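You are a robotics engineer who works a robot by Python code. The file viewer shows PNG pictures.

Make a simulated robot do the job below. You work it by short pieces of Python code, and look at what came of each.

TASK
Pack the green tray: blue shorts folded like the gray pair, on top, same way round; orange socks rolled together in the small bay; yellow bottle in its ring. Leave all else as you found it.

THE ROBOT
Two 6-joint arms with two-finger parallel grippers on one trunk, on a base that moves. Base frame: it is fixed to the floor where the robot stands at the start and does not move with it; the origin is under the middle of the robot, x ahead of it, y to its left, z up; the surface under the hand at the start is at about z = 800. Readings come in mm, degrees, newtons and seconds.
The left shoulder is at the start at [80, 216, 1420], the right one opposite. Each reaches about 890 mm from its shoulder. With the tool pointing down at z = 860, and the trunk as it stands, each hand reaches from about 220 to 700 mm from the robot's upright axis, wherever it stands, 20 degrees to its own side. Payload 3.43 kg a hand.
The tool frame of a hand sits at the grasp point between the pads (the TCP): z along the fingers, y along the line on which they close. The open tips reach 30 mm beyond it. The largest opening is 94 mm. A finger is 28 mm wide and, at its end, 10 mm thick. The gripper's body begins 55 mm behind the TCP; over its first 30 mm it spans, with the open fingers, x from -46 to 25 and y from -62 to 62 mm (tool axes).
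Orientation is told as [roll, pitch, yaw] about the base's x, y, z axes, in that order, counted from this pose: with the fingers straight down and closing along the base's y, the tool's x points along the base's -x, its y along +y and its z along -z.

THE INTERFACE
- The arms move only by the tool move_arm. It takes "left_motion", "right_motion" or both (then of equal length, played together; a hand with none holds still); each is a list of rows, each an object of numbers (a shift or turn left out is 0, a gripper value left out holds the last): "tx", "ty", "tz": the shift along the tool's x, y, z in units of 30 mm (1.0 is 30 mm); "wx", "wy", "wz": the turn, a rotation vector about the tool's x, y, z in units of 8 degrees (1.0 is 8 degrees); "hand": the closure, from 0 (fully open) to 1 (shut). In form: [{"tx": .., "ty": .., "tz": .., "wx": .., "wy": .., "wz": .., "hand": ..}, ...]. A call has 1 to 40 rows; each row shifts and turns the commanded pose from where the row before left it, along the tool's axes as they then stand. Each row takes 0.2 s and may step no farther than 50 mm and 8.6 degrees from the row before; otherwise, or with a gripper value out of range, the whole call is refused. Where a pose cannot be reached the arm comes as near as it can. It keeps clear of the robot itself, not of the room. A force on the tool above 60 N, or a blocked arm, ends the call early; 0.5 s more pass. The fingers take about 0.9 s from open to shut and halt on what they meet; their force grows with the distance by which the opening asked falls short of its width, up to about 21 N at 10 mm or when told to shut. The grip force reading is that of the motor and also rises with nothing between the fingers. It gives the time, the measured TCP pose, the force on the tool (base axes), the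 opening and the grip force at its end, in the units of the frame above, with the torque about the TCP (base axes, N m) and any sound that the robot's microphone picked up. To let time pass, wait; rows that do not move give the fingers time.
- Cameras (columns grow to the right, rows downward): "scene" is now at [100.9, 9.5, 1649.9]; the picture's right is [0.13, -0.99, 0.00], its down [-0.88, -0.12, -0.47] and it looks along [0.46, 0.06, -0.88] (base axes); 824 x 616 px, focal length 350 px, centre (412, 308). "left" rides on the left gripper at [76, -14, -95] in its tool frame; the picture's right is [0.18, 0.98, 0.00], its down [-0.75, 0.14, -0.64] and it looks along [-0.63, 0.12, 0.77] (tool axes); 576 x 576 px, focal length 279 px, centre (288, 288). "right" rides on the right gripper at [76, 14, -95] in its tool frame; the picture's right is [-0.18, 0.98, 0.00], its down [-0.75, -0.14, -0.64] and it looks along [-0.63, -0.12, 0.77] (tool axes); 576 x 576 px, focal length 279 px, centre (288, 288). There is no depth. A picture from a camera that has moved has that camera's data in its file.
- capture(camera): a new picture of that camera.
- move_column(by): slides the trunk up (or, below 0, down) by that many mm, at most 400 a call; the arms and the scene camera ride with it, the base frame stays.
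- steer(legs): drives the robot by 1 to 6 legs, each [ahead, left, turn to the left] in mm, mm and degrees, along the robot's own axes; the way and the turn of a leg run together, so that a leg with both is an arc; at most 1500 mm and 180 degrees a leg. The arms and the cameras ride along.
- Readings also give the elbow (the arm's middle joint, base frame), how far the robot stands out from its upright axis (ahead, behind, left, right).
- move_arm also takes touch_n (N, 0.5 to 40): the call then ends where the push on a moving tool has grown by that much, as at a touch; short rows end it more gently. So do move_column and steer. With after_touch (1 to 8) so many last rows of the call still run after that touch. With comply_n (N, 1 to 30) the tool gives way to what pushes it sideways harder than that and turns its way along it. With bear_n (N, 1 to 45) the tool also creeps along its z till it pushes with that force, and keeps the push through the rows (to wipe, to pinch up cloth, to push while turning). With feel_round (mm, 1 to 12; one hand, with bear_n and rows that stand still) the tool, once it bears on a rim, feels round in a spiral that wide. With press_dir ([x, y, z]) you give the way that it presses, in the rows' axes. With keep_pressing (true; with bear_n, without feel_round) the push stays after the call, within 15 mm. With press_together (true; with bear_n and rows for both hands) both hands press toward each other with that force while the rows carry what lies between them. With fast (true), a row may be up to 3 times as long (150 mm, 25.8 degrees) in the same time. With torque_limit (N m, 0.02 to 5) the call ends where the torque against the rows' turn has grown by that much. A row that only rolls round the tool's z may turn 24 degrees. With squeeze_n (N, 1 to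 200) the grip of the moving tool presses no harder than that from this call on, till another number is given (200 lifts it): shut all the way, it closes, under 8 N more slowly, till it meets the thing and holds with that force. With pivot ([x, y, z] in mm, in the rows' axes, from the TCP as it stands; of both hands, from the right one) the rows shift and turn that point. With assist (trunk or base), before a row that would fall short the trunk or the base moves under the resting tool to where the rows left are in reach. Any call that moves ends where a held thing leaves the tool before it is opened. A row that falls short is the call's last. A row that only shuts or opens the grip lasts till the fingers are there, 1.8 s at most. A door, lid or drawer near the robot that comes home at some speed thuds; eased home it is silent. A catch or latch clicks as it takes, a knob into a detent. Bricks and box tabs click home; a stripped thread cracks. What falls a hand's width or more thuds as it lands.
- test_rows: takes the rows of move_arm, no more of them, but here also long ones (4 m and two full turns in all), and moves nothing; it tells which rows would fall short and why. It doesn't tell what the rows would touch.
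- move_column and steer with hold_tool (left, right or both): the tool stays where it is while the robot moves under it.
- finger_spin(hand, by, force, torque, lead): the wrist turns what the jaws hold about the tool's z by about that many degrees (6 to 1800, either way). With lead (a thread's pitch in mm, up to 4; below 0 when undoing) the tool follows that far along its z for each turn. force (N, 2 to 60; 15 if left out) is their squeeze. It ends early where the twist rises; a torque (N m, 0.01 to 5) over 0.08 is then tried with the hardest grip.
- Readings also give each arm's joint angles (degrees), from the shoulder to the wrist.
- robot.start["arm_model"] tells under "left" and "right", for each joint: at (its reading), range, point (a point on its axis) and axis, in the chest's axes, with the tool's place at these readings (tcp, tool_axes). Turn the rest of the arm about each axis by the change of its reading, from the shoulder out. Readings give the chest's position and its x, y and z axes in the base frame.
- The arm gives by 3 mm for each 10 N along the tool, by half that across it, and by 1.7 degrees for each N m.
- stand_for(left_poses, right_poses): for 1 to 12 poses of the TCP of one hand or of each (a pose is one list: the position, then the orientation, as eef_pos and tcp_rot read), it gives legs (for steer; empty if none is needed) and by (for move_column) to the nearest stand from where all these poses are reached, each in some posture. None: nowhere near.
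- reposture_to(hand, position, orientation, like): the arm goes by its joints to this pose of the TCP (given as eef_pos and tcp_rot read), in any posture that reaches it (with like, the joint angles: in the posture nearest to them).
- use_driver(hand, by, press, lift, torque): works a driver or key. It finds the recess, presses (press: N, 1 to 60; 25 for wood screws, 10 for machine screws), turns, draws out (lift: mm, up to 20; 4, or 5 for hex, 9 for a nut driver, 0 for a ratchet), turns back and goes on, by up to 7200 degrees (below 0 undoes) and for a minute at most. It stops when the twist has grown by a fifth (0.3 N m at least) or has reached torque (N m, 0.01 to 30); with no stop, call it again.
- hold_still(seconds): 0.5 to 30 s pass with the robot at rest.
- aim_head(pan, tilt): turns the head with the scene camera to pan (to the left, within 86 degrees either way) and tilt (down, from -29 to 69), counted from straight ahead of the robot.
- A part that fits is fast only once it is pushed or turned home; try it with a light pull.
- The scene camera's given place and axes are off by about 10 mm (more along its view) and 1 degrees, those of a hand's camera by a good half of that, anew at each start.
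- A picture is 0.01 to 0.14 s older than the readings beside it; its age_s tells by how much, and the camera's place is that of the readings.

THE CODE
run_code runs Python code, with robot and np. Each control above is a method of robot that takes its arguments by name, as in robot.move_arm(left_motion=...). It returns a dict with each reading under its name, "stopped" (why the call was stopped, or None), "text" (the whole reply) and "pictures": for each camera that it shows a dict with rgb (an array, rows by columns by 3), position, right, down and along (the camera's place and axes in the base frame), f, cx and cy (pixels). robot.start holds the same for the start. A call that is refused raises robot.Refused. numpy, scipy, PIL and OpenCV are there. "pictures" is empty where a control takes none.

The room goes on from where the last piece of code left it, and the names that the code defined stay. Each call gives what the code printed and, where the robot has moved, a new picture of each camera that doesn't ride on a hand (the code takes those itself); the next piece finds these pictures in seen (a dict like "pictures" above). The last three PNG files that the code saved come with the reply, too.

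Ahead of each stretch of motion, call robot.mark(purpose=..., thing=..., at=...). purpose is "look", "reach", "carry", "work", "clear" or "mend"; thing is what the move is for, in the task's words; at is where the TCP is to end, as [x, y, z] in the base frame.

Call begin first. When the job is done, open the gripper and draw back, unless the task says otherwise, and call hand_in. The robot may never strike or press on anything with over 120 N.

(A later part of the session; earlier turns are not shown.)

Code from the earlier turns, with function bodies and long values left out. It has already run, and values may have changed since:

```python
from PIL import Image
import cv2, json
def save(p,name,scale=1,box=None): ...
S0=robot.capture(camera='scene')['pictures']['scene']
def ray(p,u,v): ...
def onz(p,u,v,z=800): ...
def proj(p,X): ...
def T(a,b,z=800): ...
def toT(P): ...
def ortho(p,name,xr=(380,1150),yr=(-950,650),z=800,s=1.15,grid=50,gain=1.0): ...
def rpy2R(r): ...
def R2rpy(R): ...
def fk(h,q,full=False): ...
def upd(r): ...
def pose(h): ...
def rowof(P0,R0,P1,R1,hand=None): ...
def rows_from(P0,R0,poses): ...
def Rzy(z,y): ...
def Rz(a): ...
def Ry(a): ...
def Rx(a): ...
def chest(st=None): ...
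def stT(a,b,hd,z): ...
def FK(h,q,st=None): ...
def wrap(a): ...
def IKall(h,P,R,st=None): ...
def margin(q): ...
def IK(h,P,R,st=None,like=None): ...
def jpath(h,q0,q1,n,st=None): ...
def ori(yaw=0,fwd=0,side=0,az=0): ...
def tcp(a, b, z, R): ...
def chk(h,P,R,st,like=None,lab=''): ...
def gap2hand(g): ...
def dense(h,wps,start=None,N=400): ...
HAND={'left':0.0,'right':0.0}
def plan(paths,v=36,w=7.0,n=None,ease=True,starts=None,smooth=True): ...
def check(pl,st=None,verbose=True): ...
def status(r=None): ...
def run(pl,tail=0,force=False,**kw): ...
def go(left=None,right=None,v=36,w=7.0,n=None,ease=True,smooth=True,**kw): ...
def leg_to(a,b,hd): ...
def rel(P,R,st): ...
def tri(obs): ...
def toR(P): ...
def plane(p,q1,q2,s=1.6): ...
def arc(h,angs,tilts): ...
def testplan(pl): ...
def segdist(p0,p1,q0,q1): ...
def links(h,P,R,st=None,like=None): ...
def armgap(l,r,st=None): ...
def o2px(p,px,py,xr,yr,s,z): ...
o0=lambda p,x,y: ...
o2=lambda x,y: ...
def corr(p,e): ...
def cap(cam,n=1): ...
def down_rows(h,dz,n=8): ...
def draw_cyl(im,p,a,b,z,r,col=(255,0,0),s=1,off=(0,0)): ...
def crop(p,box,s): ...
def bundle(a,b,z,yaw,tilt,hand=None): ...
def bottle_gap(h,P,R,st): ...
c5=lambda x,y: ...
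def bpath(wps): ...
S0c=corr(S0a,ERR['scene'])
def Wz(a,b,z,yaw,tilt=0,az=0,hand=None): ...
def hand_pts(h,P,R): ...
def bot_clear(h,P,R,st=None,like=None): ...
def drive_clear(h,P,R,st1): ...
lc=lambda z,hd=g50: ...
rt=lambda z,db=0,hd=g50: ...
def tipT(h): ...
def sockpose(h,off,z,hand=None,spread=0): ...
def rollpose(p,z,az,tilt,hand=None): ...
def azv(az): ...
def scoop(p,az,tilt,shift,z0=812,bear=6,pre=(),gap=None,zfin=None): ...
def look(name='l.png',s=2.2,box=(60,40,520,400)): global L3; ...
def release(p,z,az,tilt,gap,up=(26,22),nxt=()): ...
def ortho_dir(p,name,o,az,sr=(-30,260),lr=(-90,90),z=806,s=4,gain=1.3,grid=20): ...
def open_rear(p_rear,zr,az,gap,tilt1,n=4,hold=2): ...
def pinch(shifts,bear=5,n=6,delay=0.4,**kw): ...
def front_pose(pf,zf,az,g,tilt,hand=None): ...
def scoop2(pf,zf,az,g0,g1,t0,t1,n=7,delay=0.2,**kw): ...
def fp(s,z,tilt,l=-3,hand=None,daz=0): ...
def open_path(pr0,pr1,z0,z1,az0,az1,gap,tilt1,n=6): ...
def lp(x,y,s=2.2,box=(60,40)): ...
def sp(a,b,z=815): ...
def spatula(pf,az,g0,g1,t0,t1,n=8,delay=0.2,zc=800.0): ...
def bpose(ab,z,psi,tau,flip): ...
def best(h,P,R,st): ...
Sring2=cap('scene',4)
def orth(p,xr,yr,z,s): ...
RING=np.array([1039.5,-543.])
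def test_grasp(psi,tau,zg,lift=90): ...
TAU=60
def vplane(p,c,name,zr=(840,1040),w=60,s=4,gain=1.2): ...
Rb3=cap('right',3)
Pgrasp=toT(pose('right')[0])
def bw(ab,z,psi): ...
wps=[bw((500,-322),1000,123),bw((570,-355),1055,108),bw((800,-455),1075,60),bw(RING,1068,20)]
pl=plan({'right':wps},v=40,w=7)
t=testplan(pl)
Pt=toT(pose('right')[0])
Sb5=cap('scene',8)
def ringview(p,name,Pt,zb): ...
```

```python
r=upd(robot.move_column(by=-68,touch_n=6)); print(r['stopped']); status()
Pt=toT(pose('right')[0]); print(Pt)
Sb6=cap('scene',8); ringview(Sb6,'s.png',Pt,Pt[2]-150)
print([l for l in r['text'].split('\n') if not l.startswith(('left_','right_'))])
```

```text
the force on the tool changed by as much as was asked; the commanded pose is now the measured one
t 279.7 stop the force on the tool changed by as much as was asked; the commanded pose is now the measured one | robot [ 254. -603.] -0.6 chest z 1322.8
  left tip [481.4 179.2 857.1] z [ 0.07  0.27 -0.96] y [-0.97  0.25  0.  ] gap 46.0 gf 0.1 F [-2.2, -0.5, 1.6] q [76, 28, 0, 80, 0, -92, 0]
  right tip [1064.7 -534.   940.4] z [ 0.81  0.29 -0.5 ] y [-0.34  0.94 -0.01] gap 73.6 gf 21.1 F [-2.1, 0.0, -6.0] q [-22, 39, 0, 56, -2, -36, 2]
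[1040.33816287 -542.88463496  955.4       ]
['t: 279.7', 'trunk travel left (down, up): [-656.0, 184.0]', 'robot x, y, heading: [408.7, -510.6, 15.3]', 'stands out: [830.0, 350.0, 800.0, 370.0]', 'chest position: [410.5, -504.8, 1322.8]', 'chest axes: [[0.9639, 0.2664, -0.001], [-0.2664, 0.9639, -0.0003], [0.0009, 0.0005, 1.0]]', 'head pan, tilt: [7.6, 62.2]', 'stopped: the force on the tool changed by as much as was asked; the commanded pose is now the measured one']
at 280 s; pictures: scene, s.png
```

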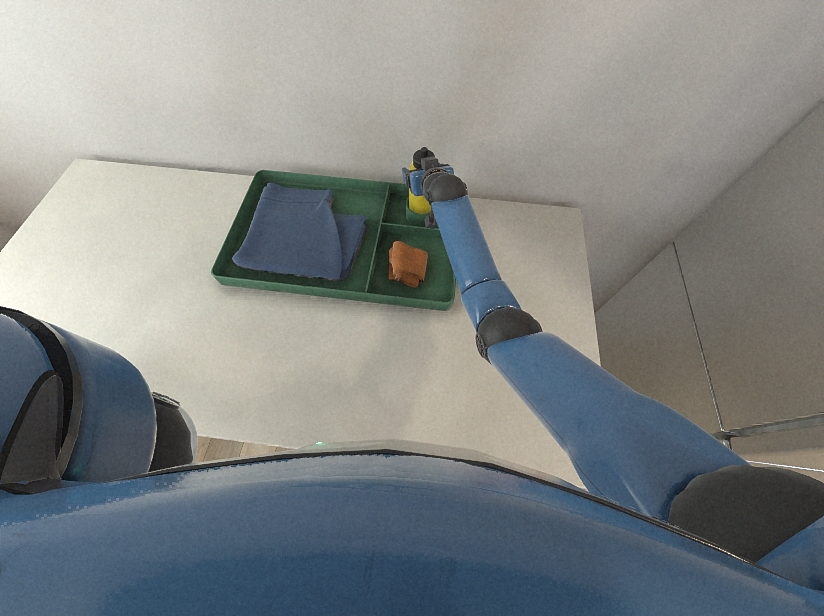

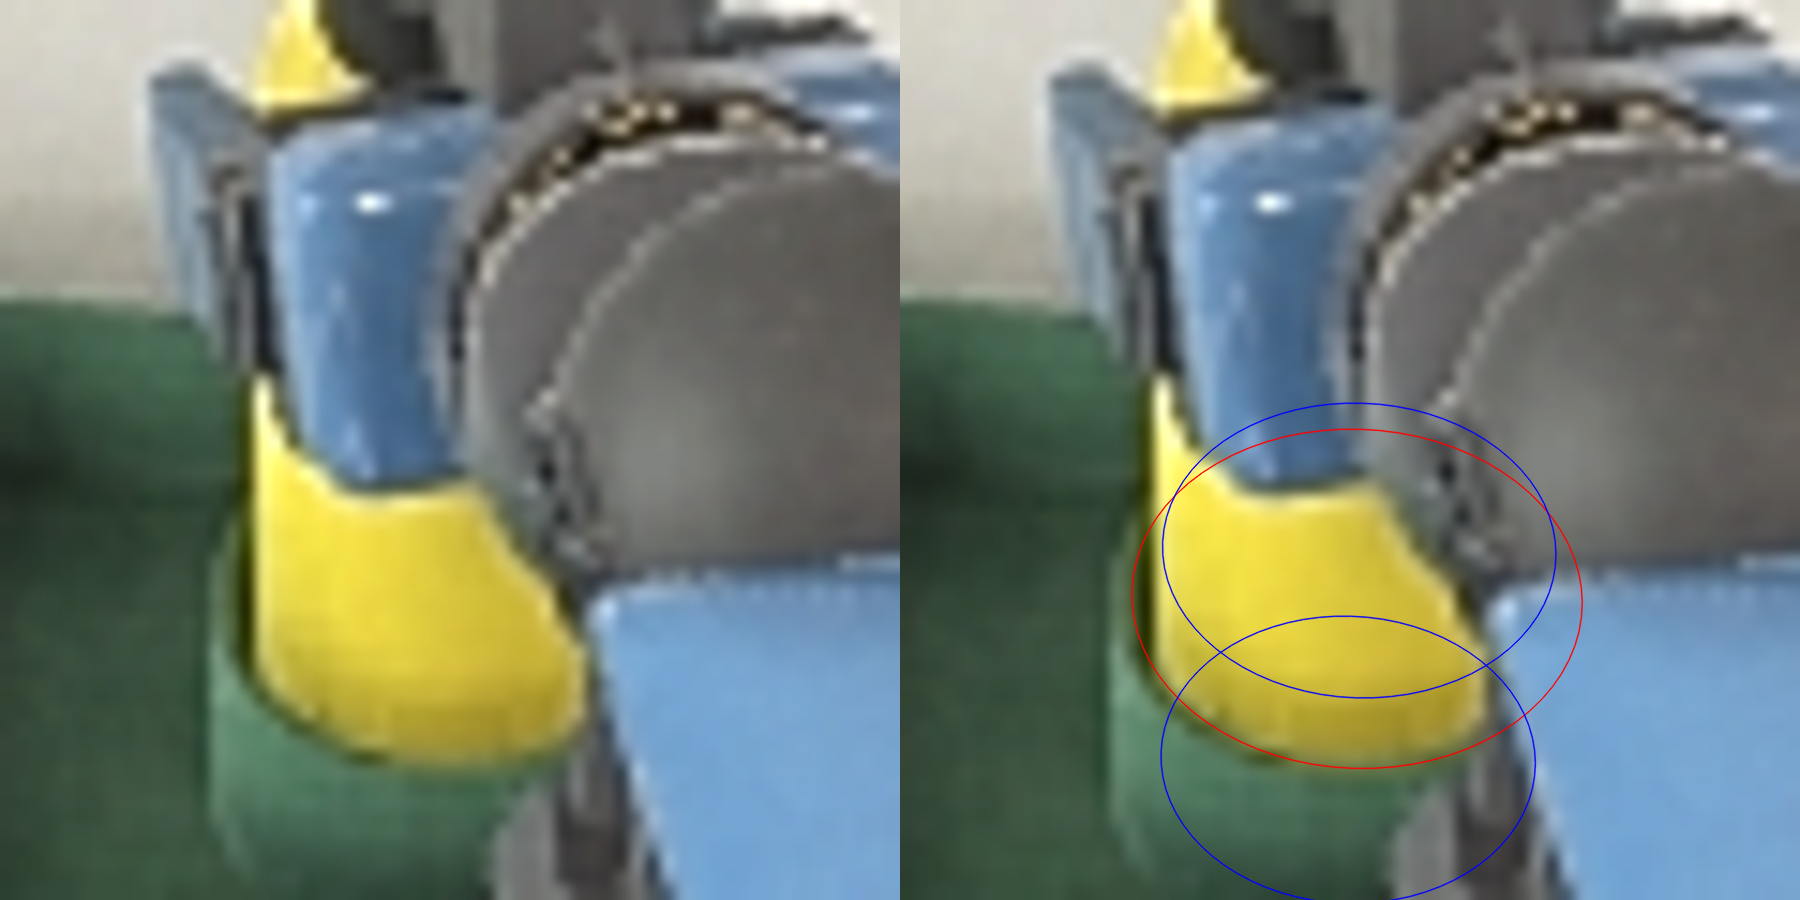

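```python
P,R=pose('right')
Pe,Re=T(700,-830,1010),ori(0,38,0,0)
robot.mark(purpose='clear',thing='yellow bottle',at=Pe.tolist())
pre=[(P,R,0.15),(P,R,0.0),(P,R,0.0),(P,R,0.0)]
HAND['right']=0.0
pl=plan({'right':[(P-R[:,2]*50,R,0.0),(P-R[:,2]*115,R,0.0),(Pe,Re,0.0)]},v=36,w=7)
pl={'right':pre+pl['right']}
print([toT(p[0]).round().astype(int).tolist() for p in pl['right']])
t=testplan(pl)
if 'every row' in t: run(pl)
Sf=cap('scene',8); save(Sf,'s.png',3,(190,120,520,340))
Rf=cap('right',2); save(Rf,'r.png',1.5)
```

```text
[[1040, -543, 955], [1040, -543, 955], [1040, -543, 955], [1040, -543, 955], [1029, -547, 962], [1006, -555, 976], [977, -565, 997], [949, -576, 1013], [923, -591, 1013], [897, -608, 1013], [872, -627, 1013], [846, -648, 1013], [821, -671, 1013], [796, -696, 1012], [772, -724, 1012], [749, -754, 1012], [726, -787, 1011], [708, -815, 1010], [700, -830, 1010]]
every row is in reach
right rows 19 margin 2.9 min elbow z 959 max dq 11 bad [] q end [3, -6, 0, 144, 2, -100, -3]
right joints allow a turn about the tool's z of: [170.0, -170.0]
t 284.7 stop None | robot [ 254. -603.] -0.6 chest z 1322.9
  left tip [480.6 179.4 857.7] z [ 0.07  0.27 -0.96] y [-0.97  0.25 -0.  ] gap 46.0 gf 0.1 F [-0.5, -0.7, 1.1] q [76, 28, 0, 80, 0, -92, 0]
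  right tip [ 717.1 -829.3  984.7] z [ 0.62  0.   -0.78] y [-0.  1.  0.] gap 93.6 gf 0.0 F [-1.8, 1.9, -3.1] q [3, -6, 0, 144, 2, -100, -3]
at 285 s; pictures: scene, s.png, r.png
```

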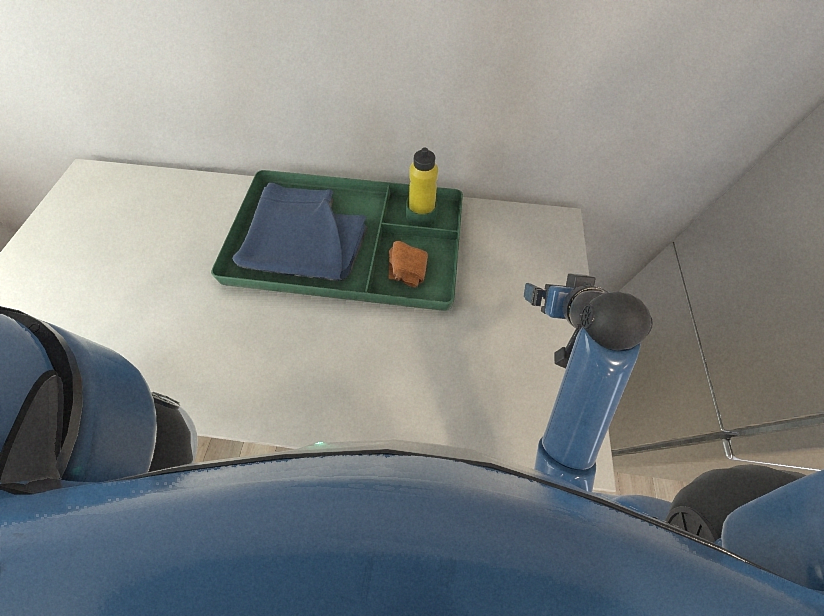

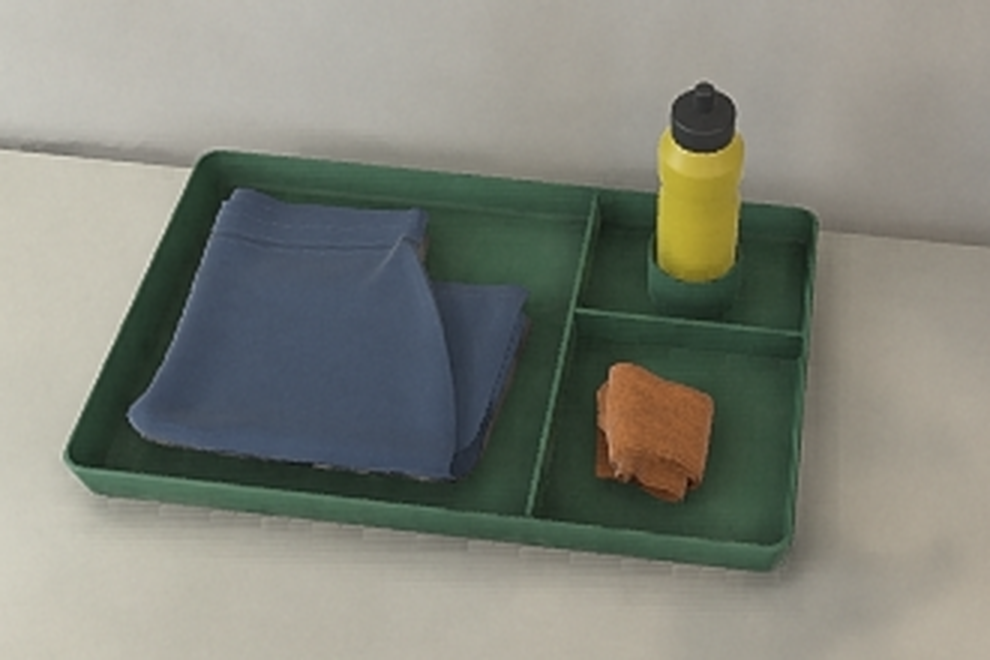

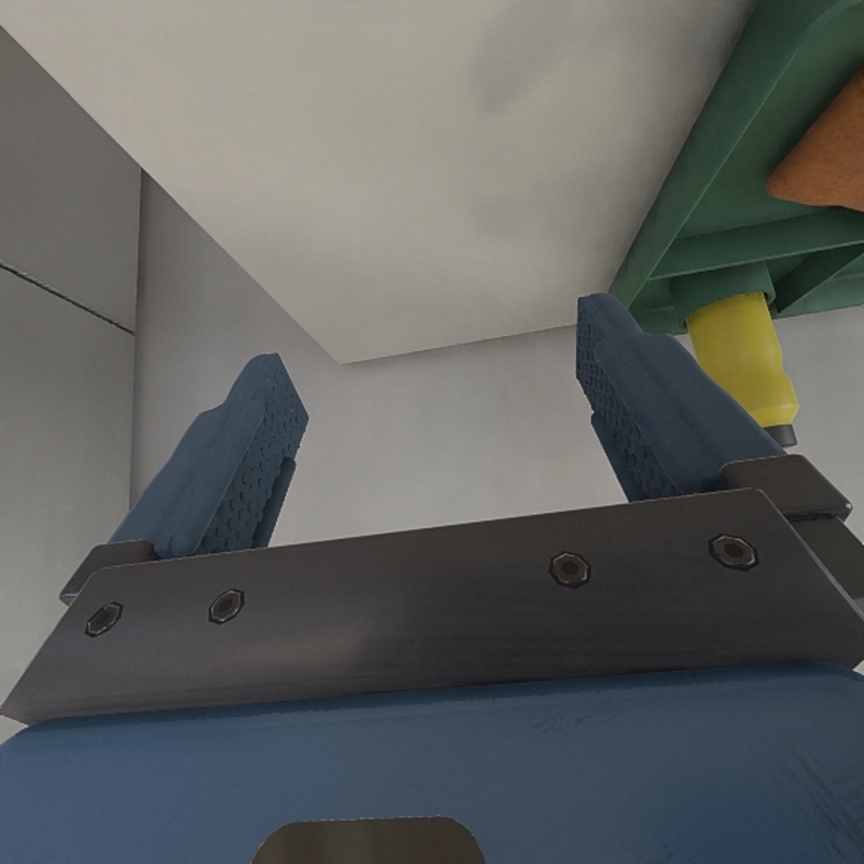

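```python
a=np.clip(orth(S0c,(700,1150),(-690,0),835,1.7)*1.3,0,255).astype(np.uint8)
b=np.clip(orth(Sf,(700,1150),(-690,0),845,1.7)*1.3,0,255).astype(np.uint8)
Image.fromarray(np.vstack([a,b])).save('cmp.png')
a=np.clip(orth(Sring2,(760,960),(-640,-440),830,3)*1.3,0,255).astype(np.uint8)
b=np.clip(orth(Sf,(760,960),(-640,-440),830,3)*1.3,0,255).astype(np.uint8)
Image.fromarray(np.hstack([a,b])).save('socks.png')
save(S0,'start.png',1.3)
```

```text
at 285 s; pictures: cmp.png, socks.png, start.png
```

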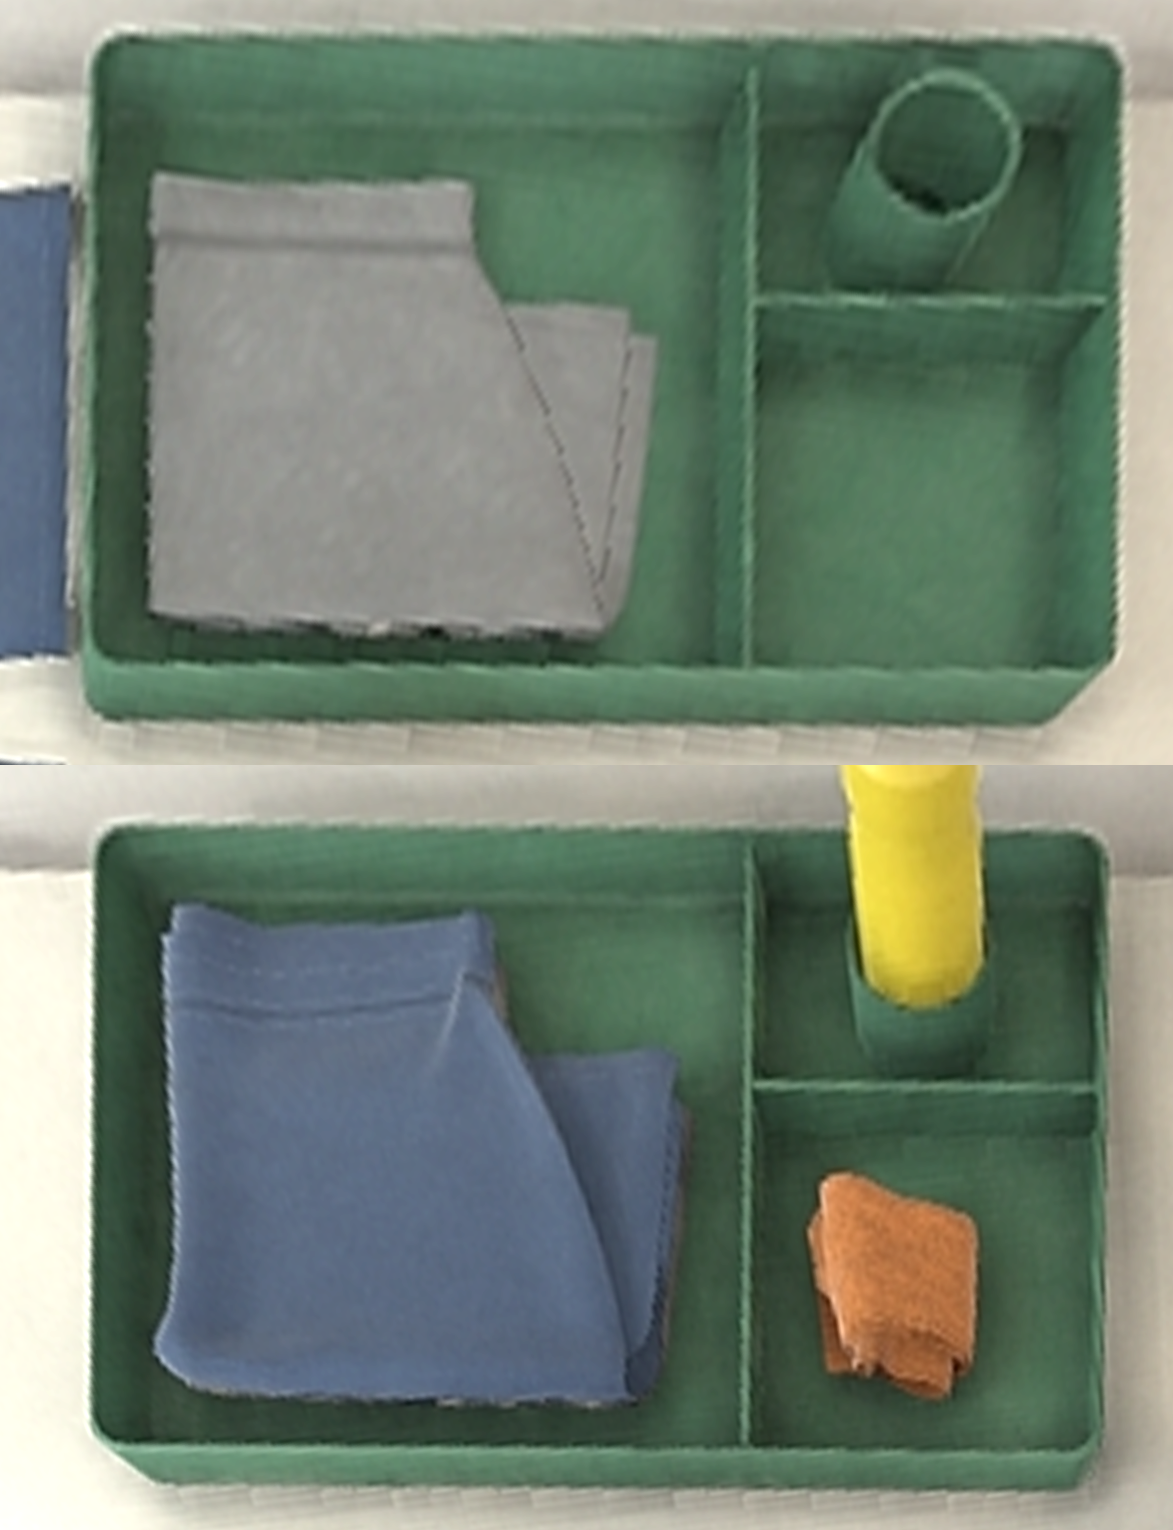

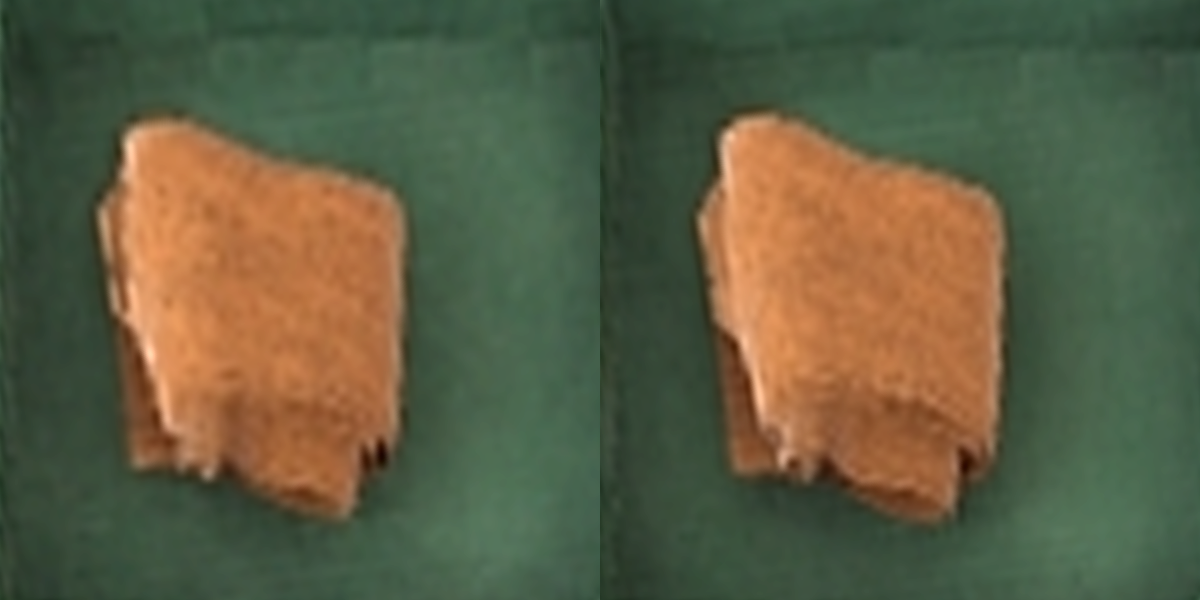

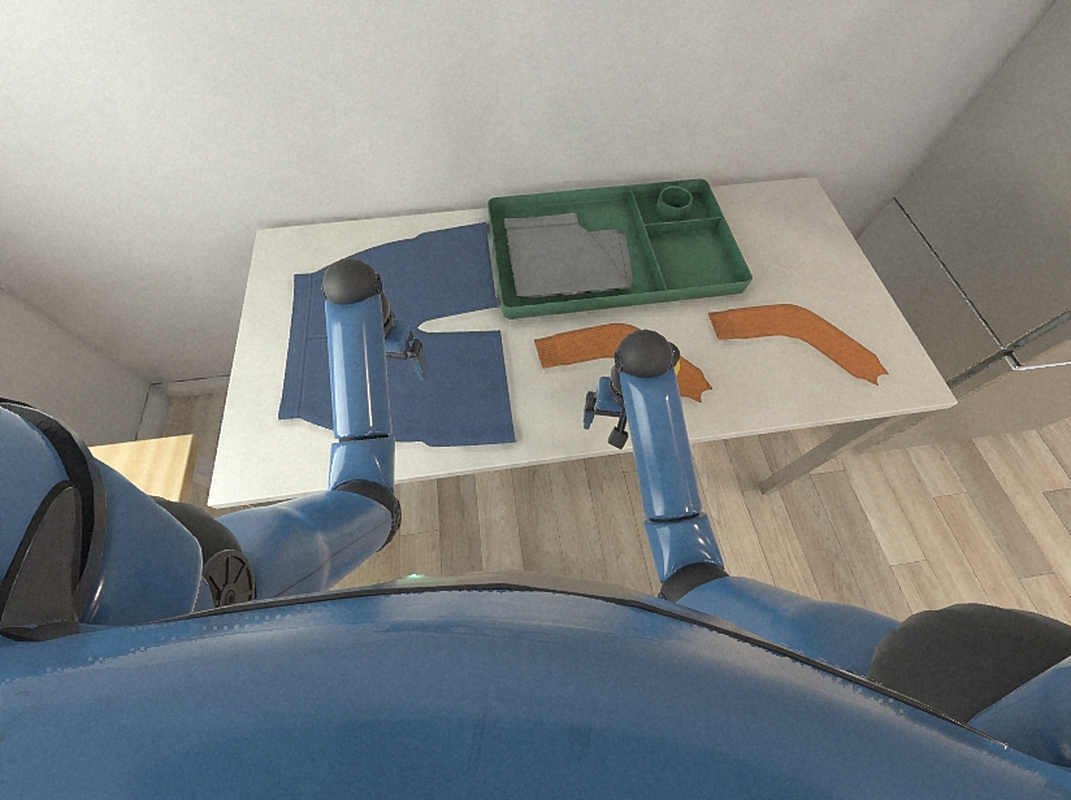

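Request:
hand_in()

```text
Handed in.
```

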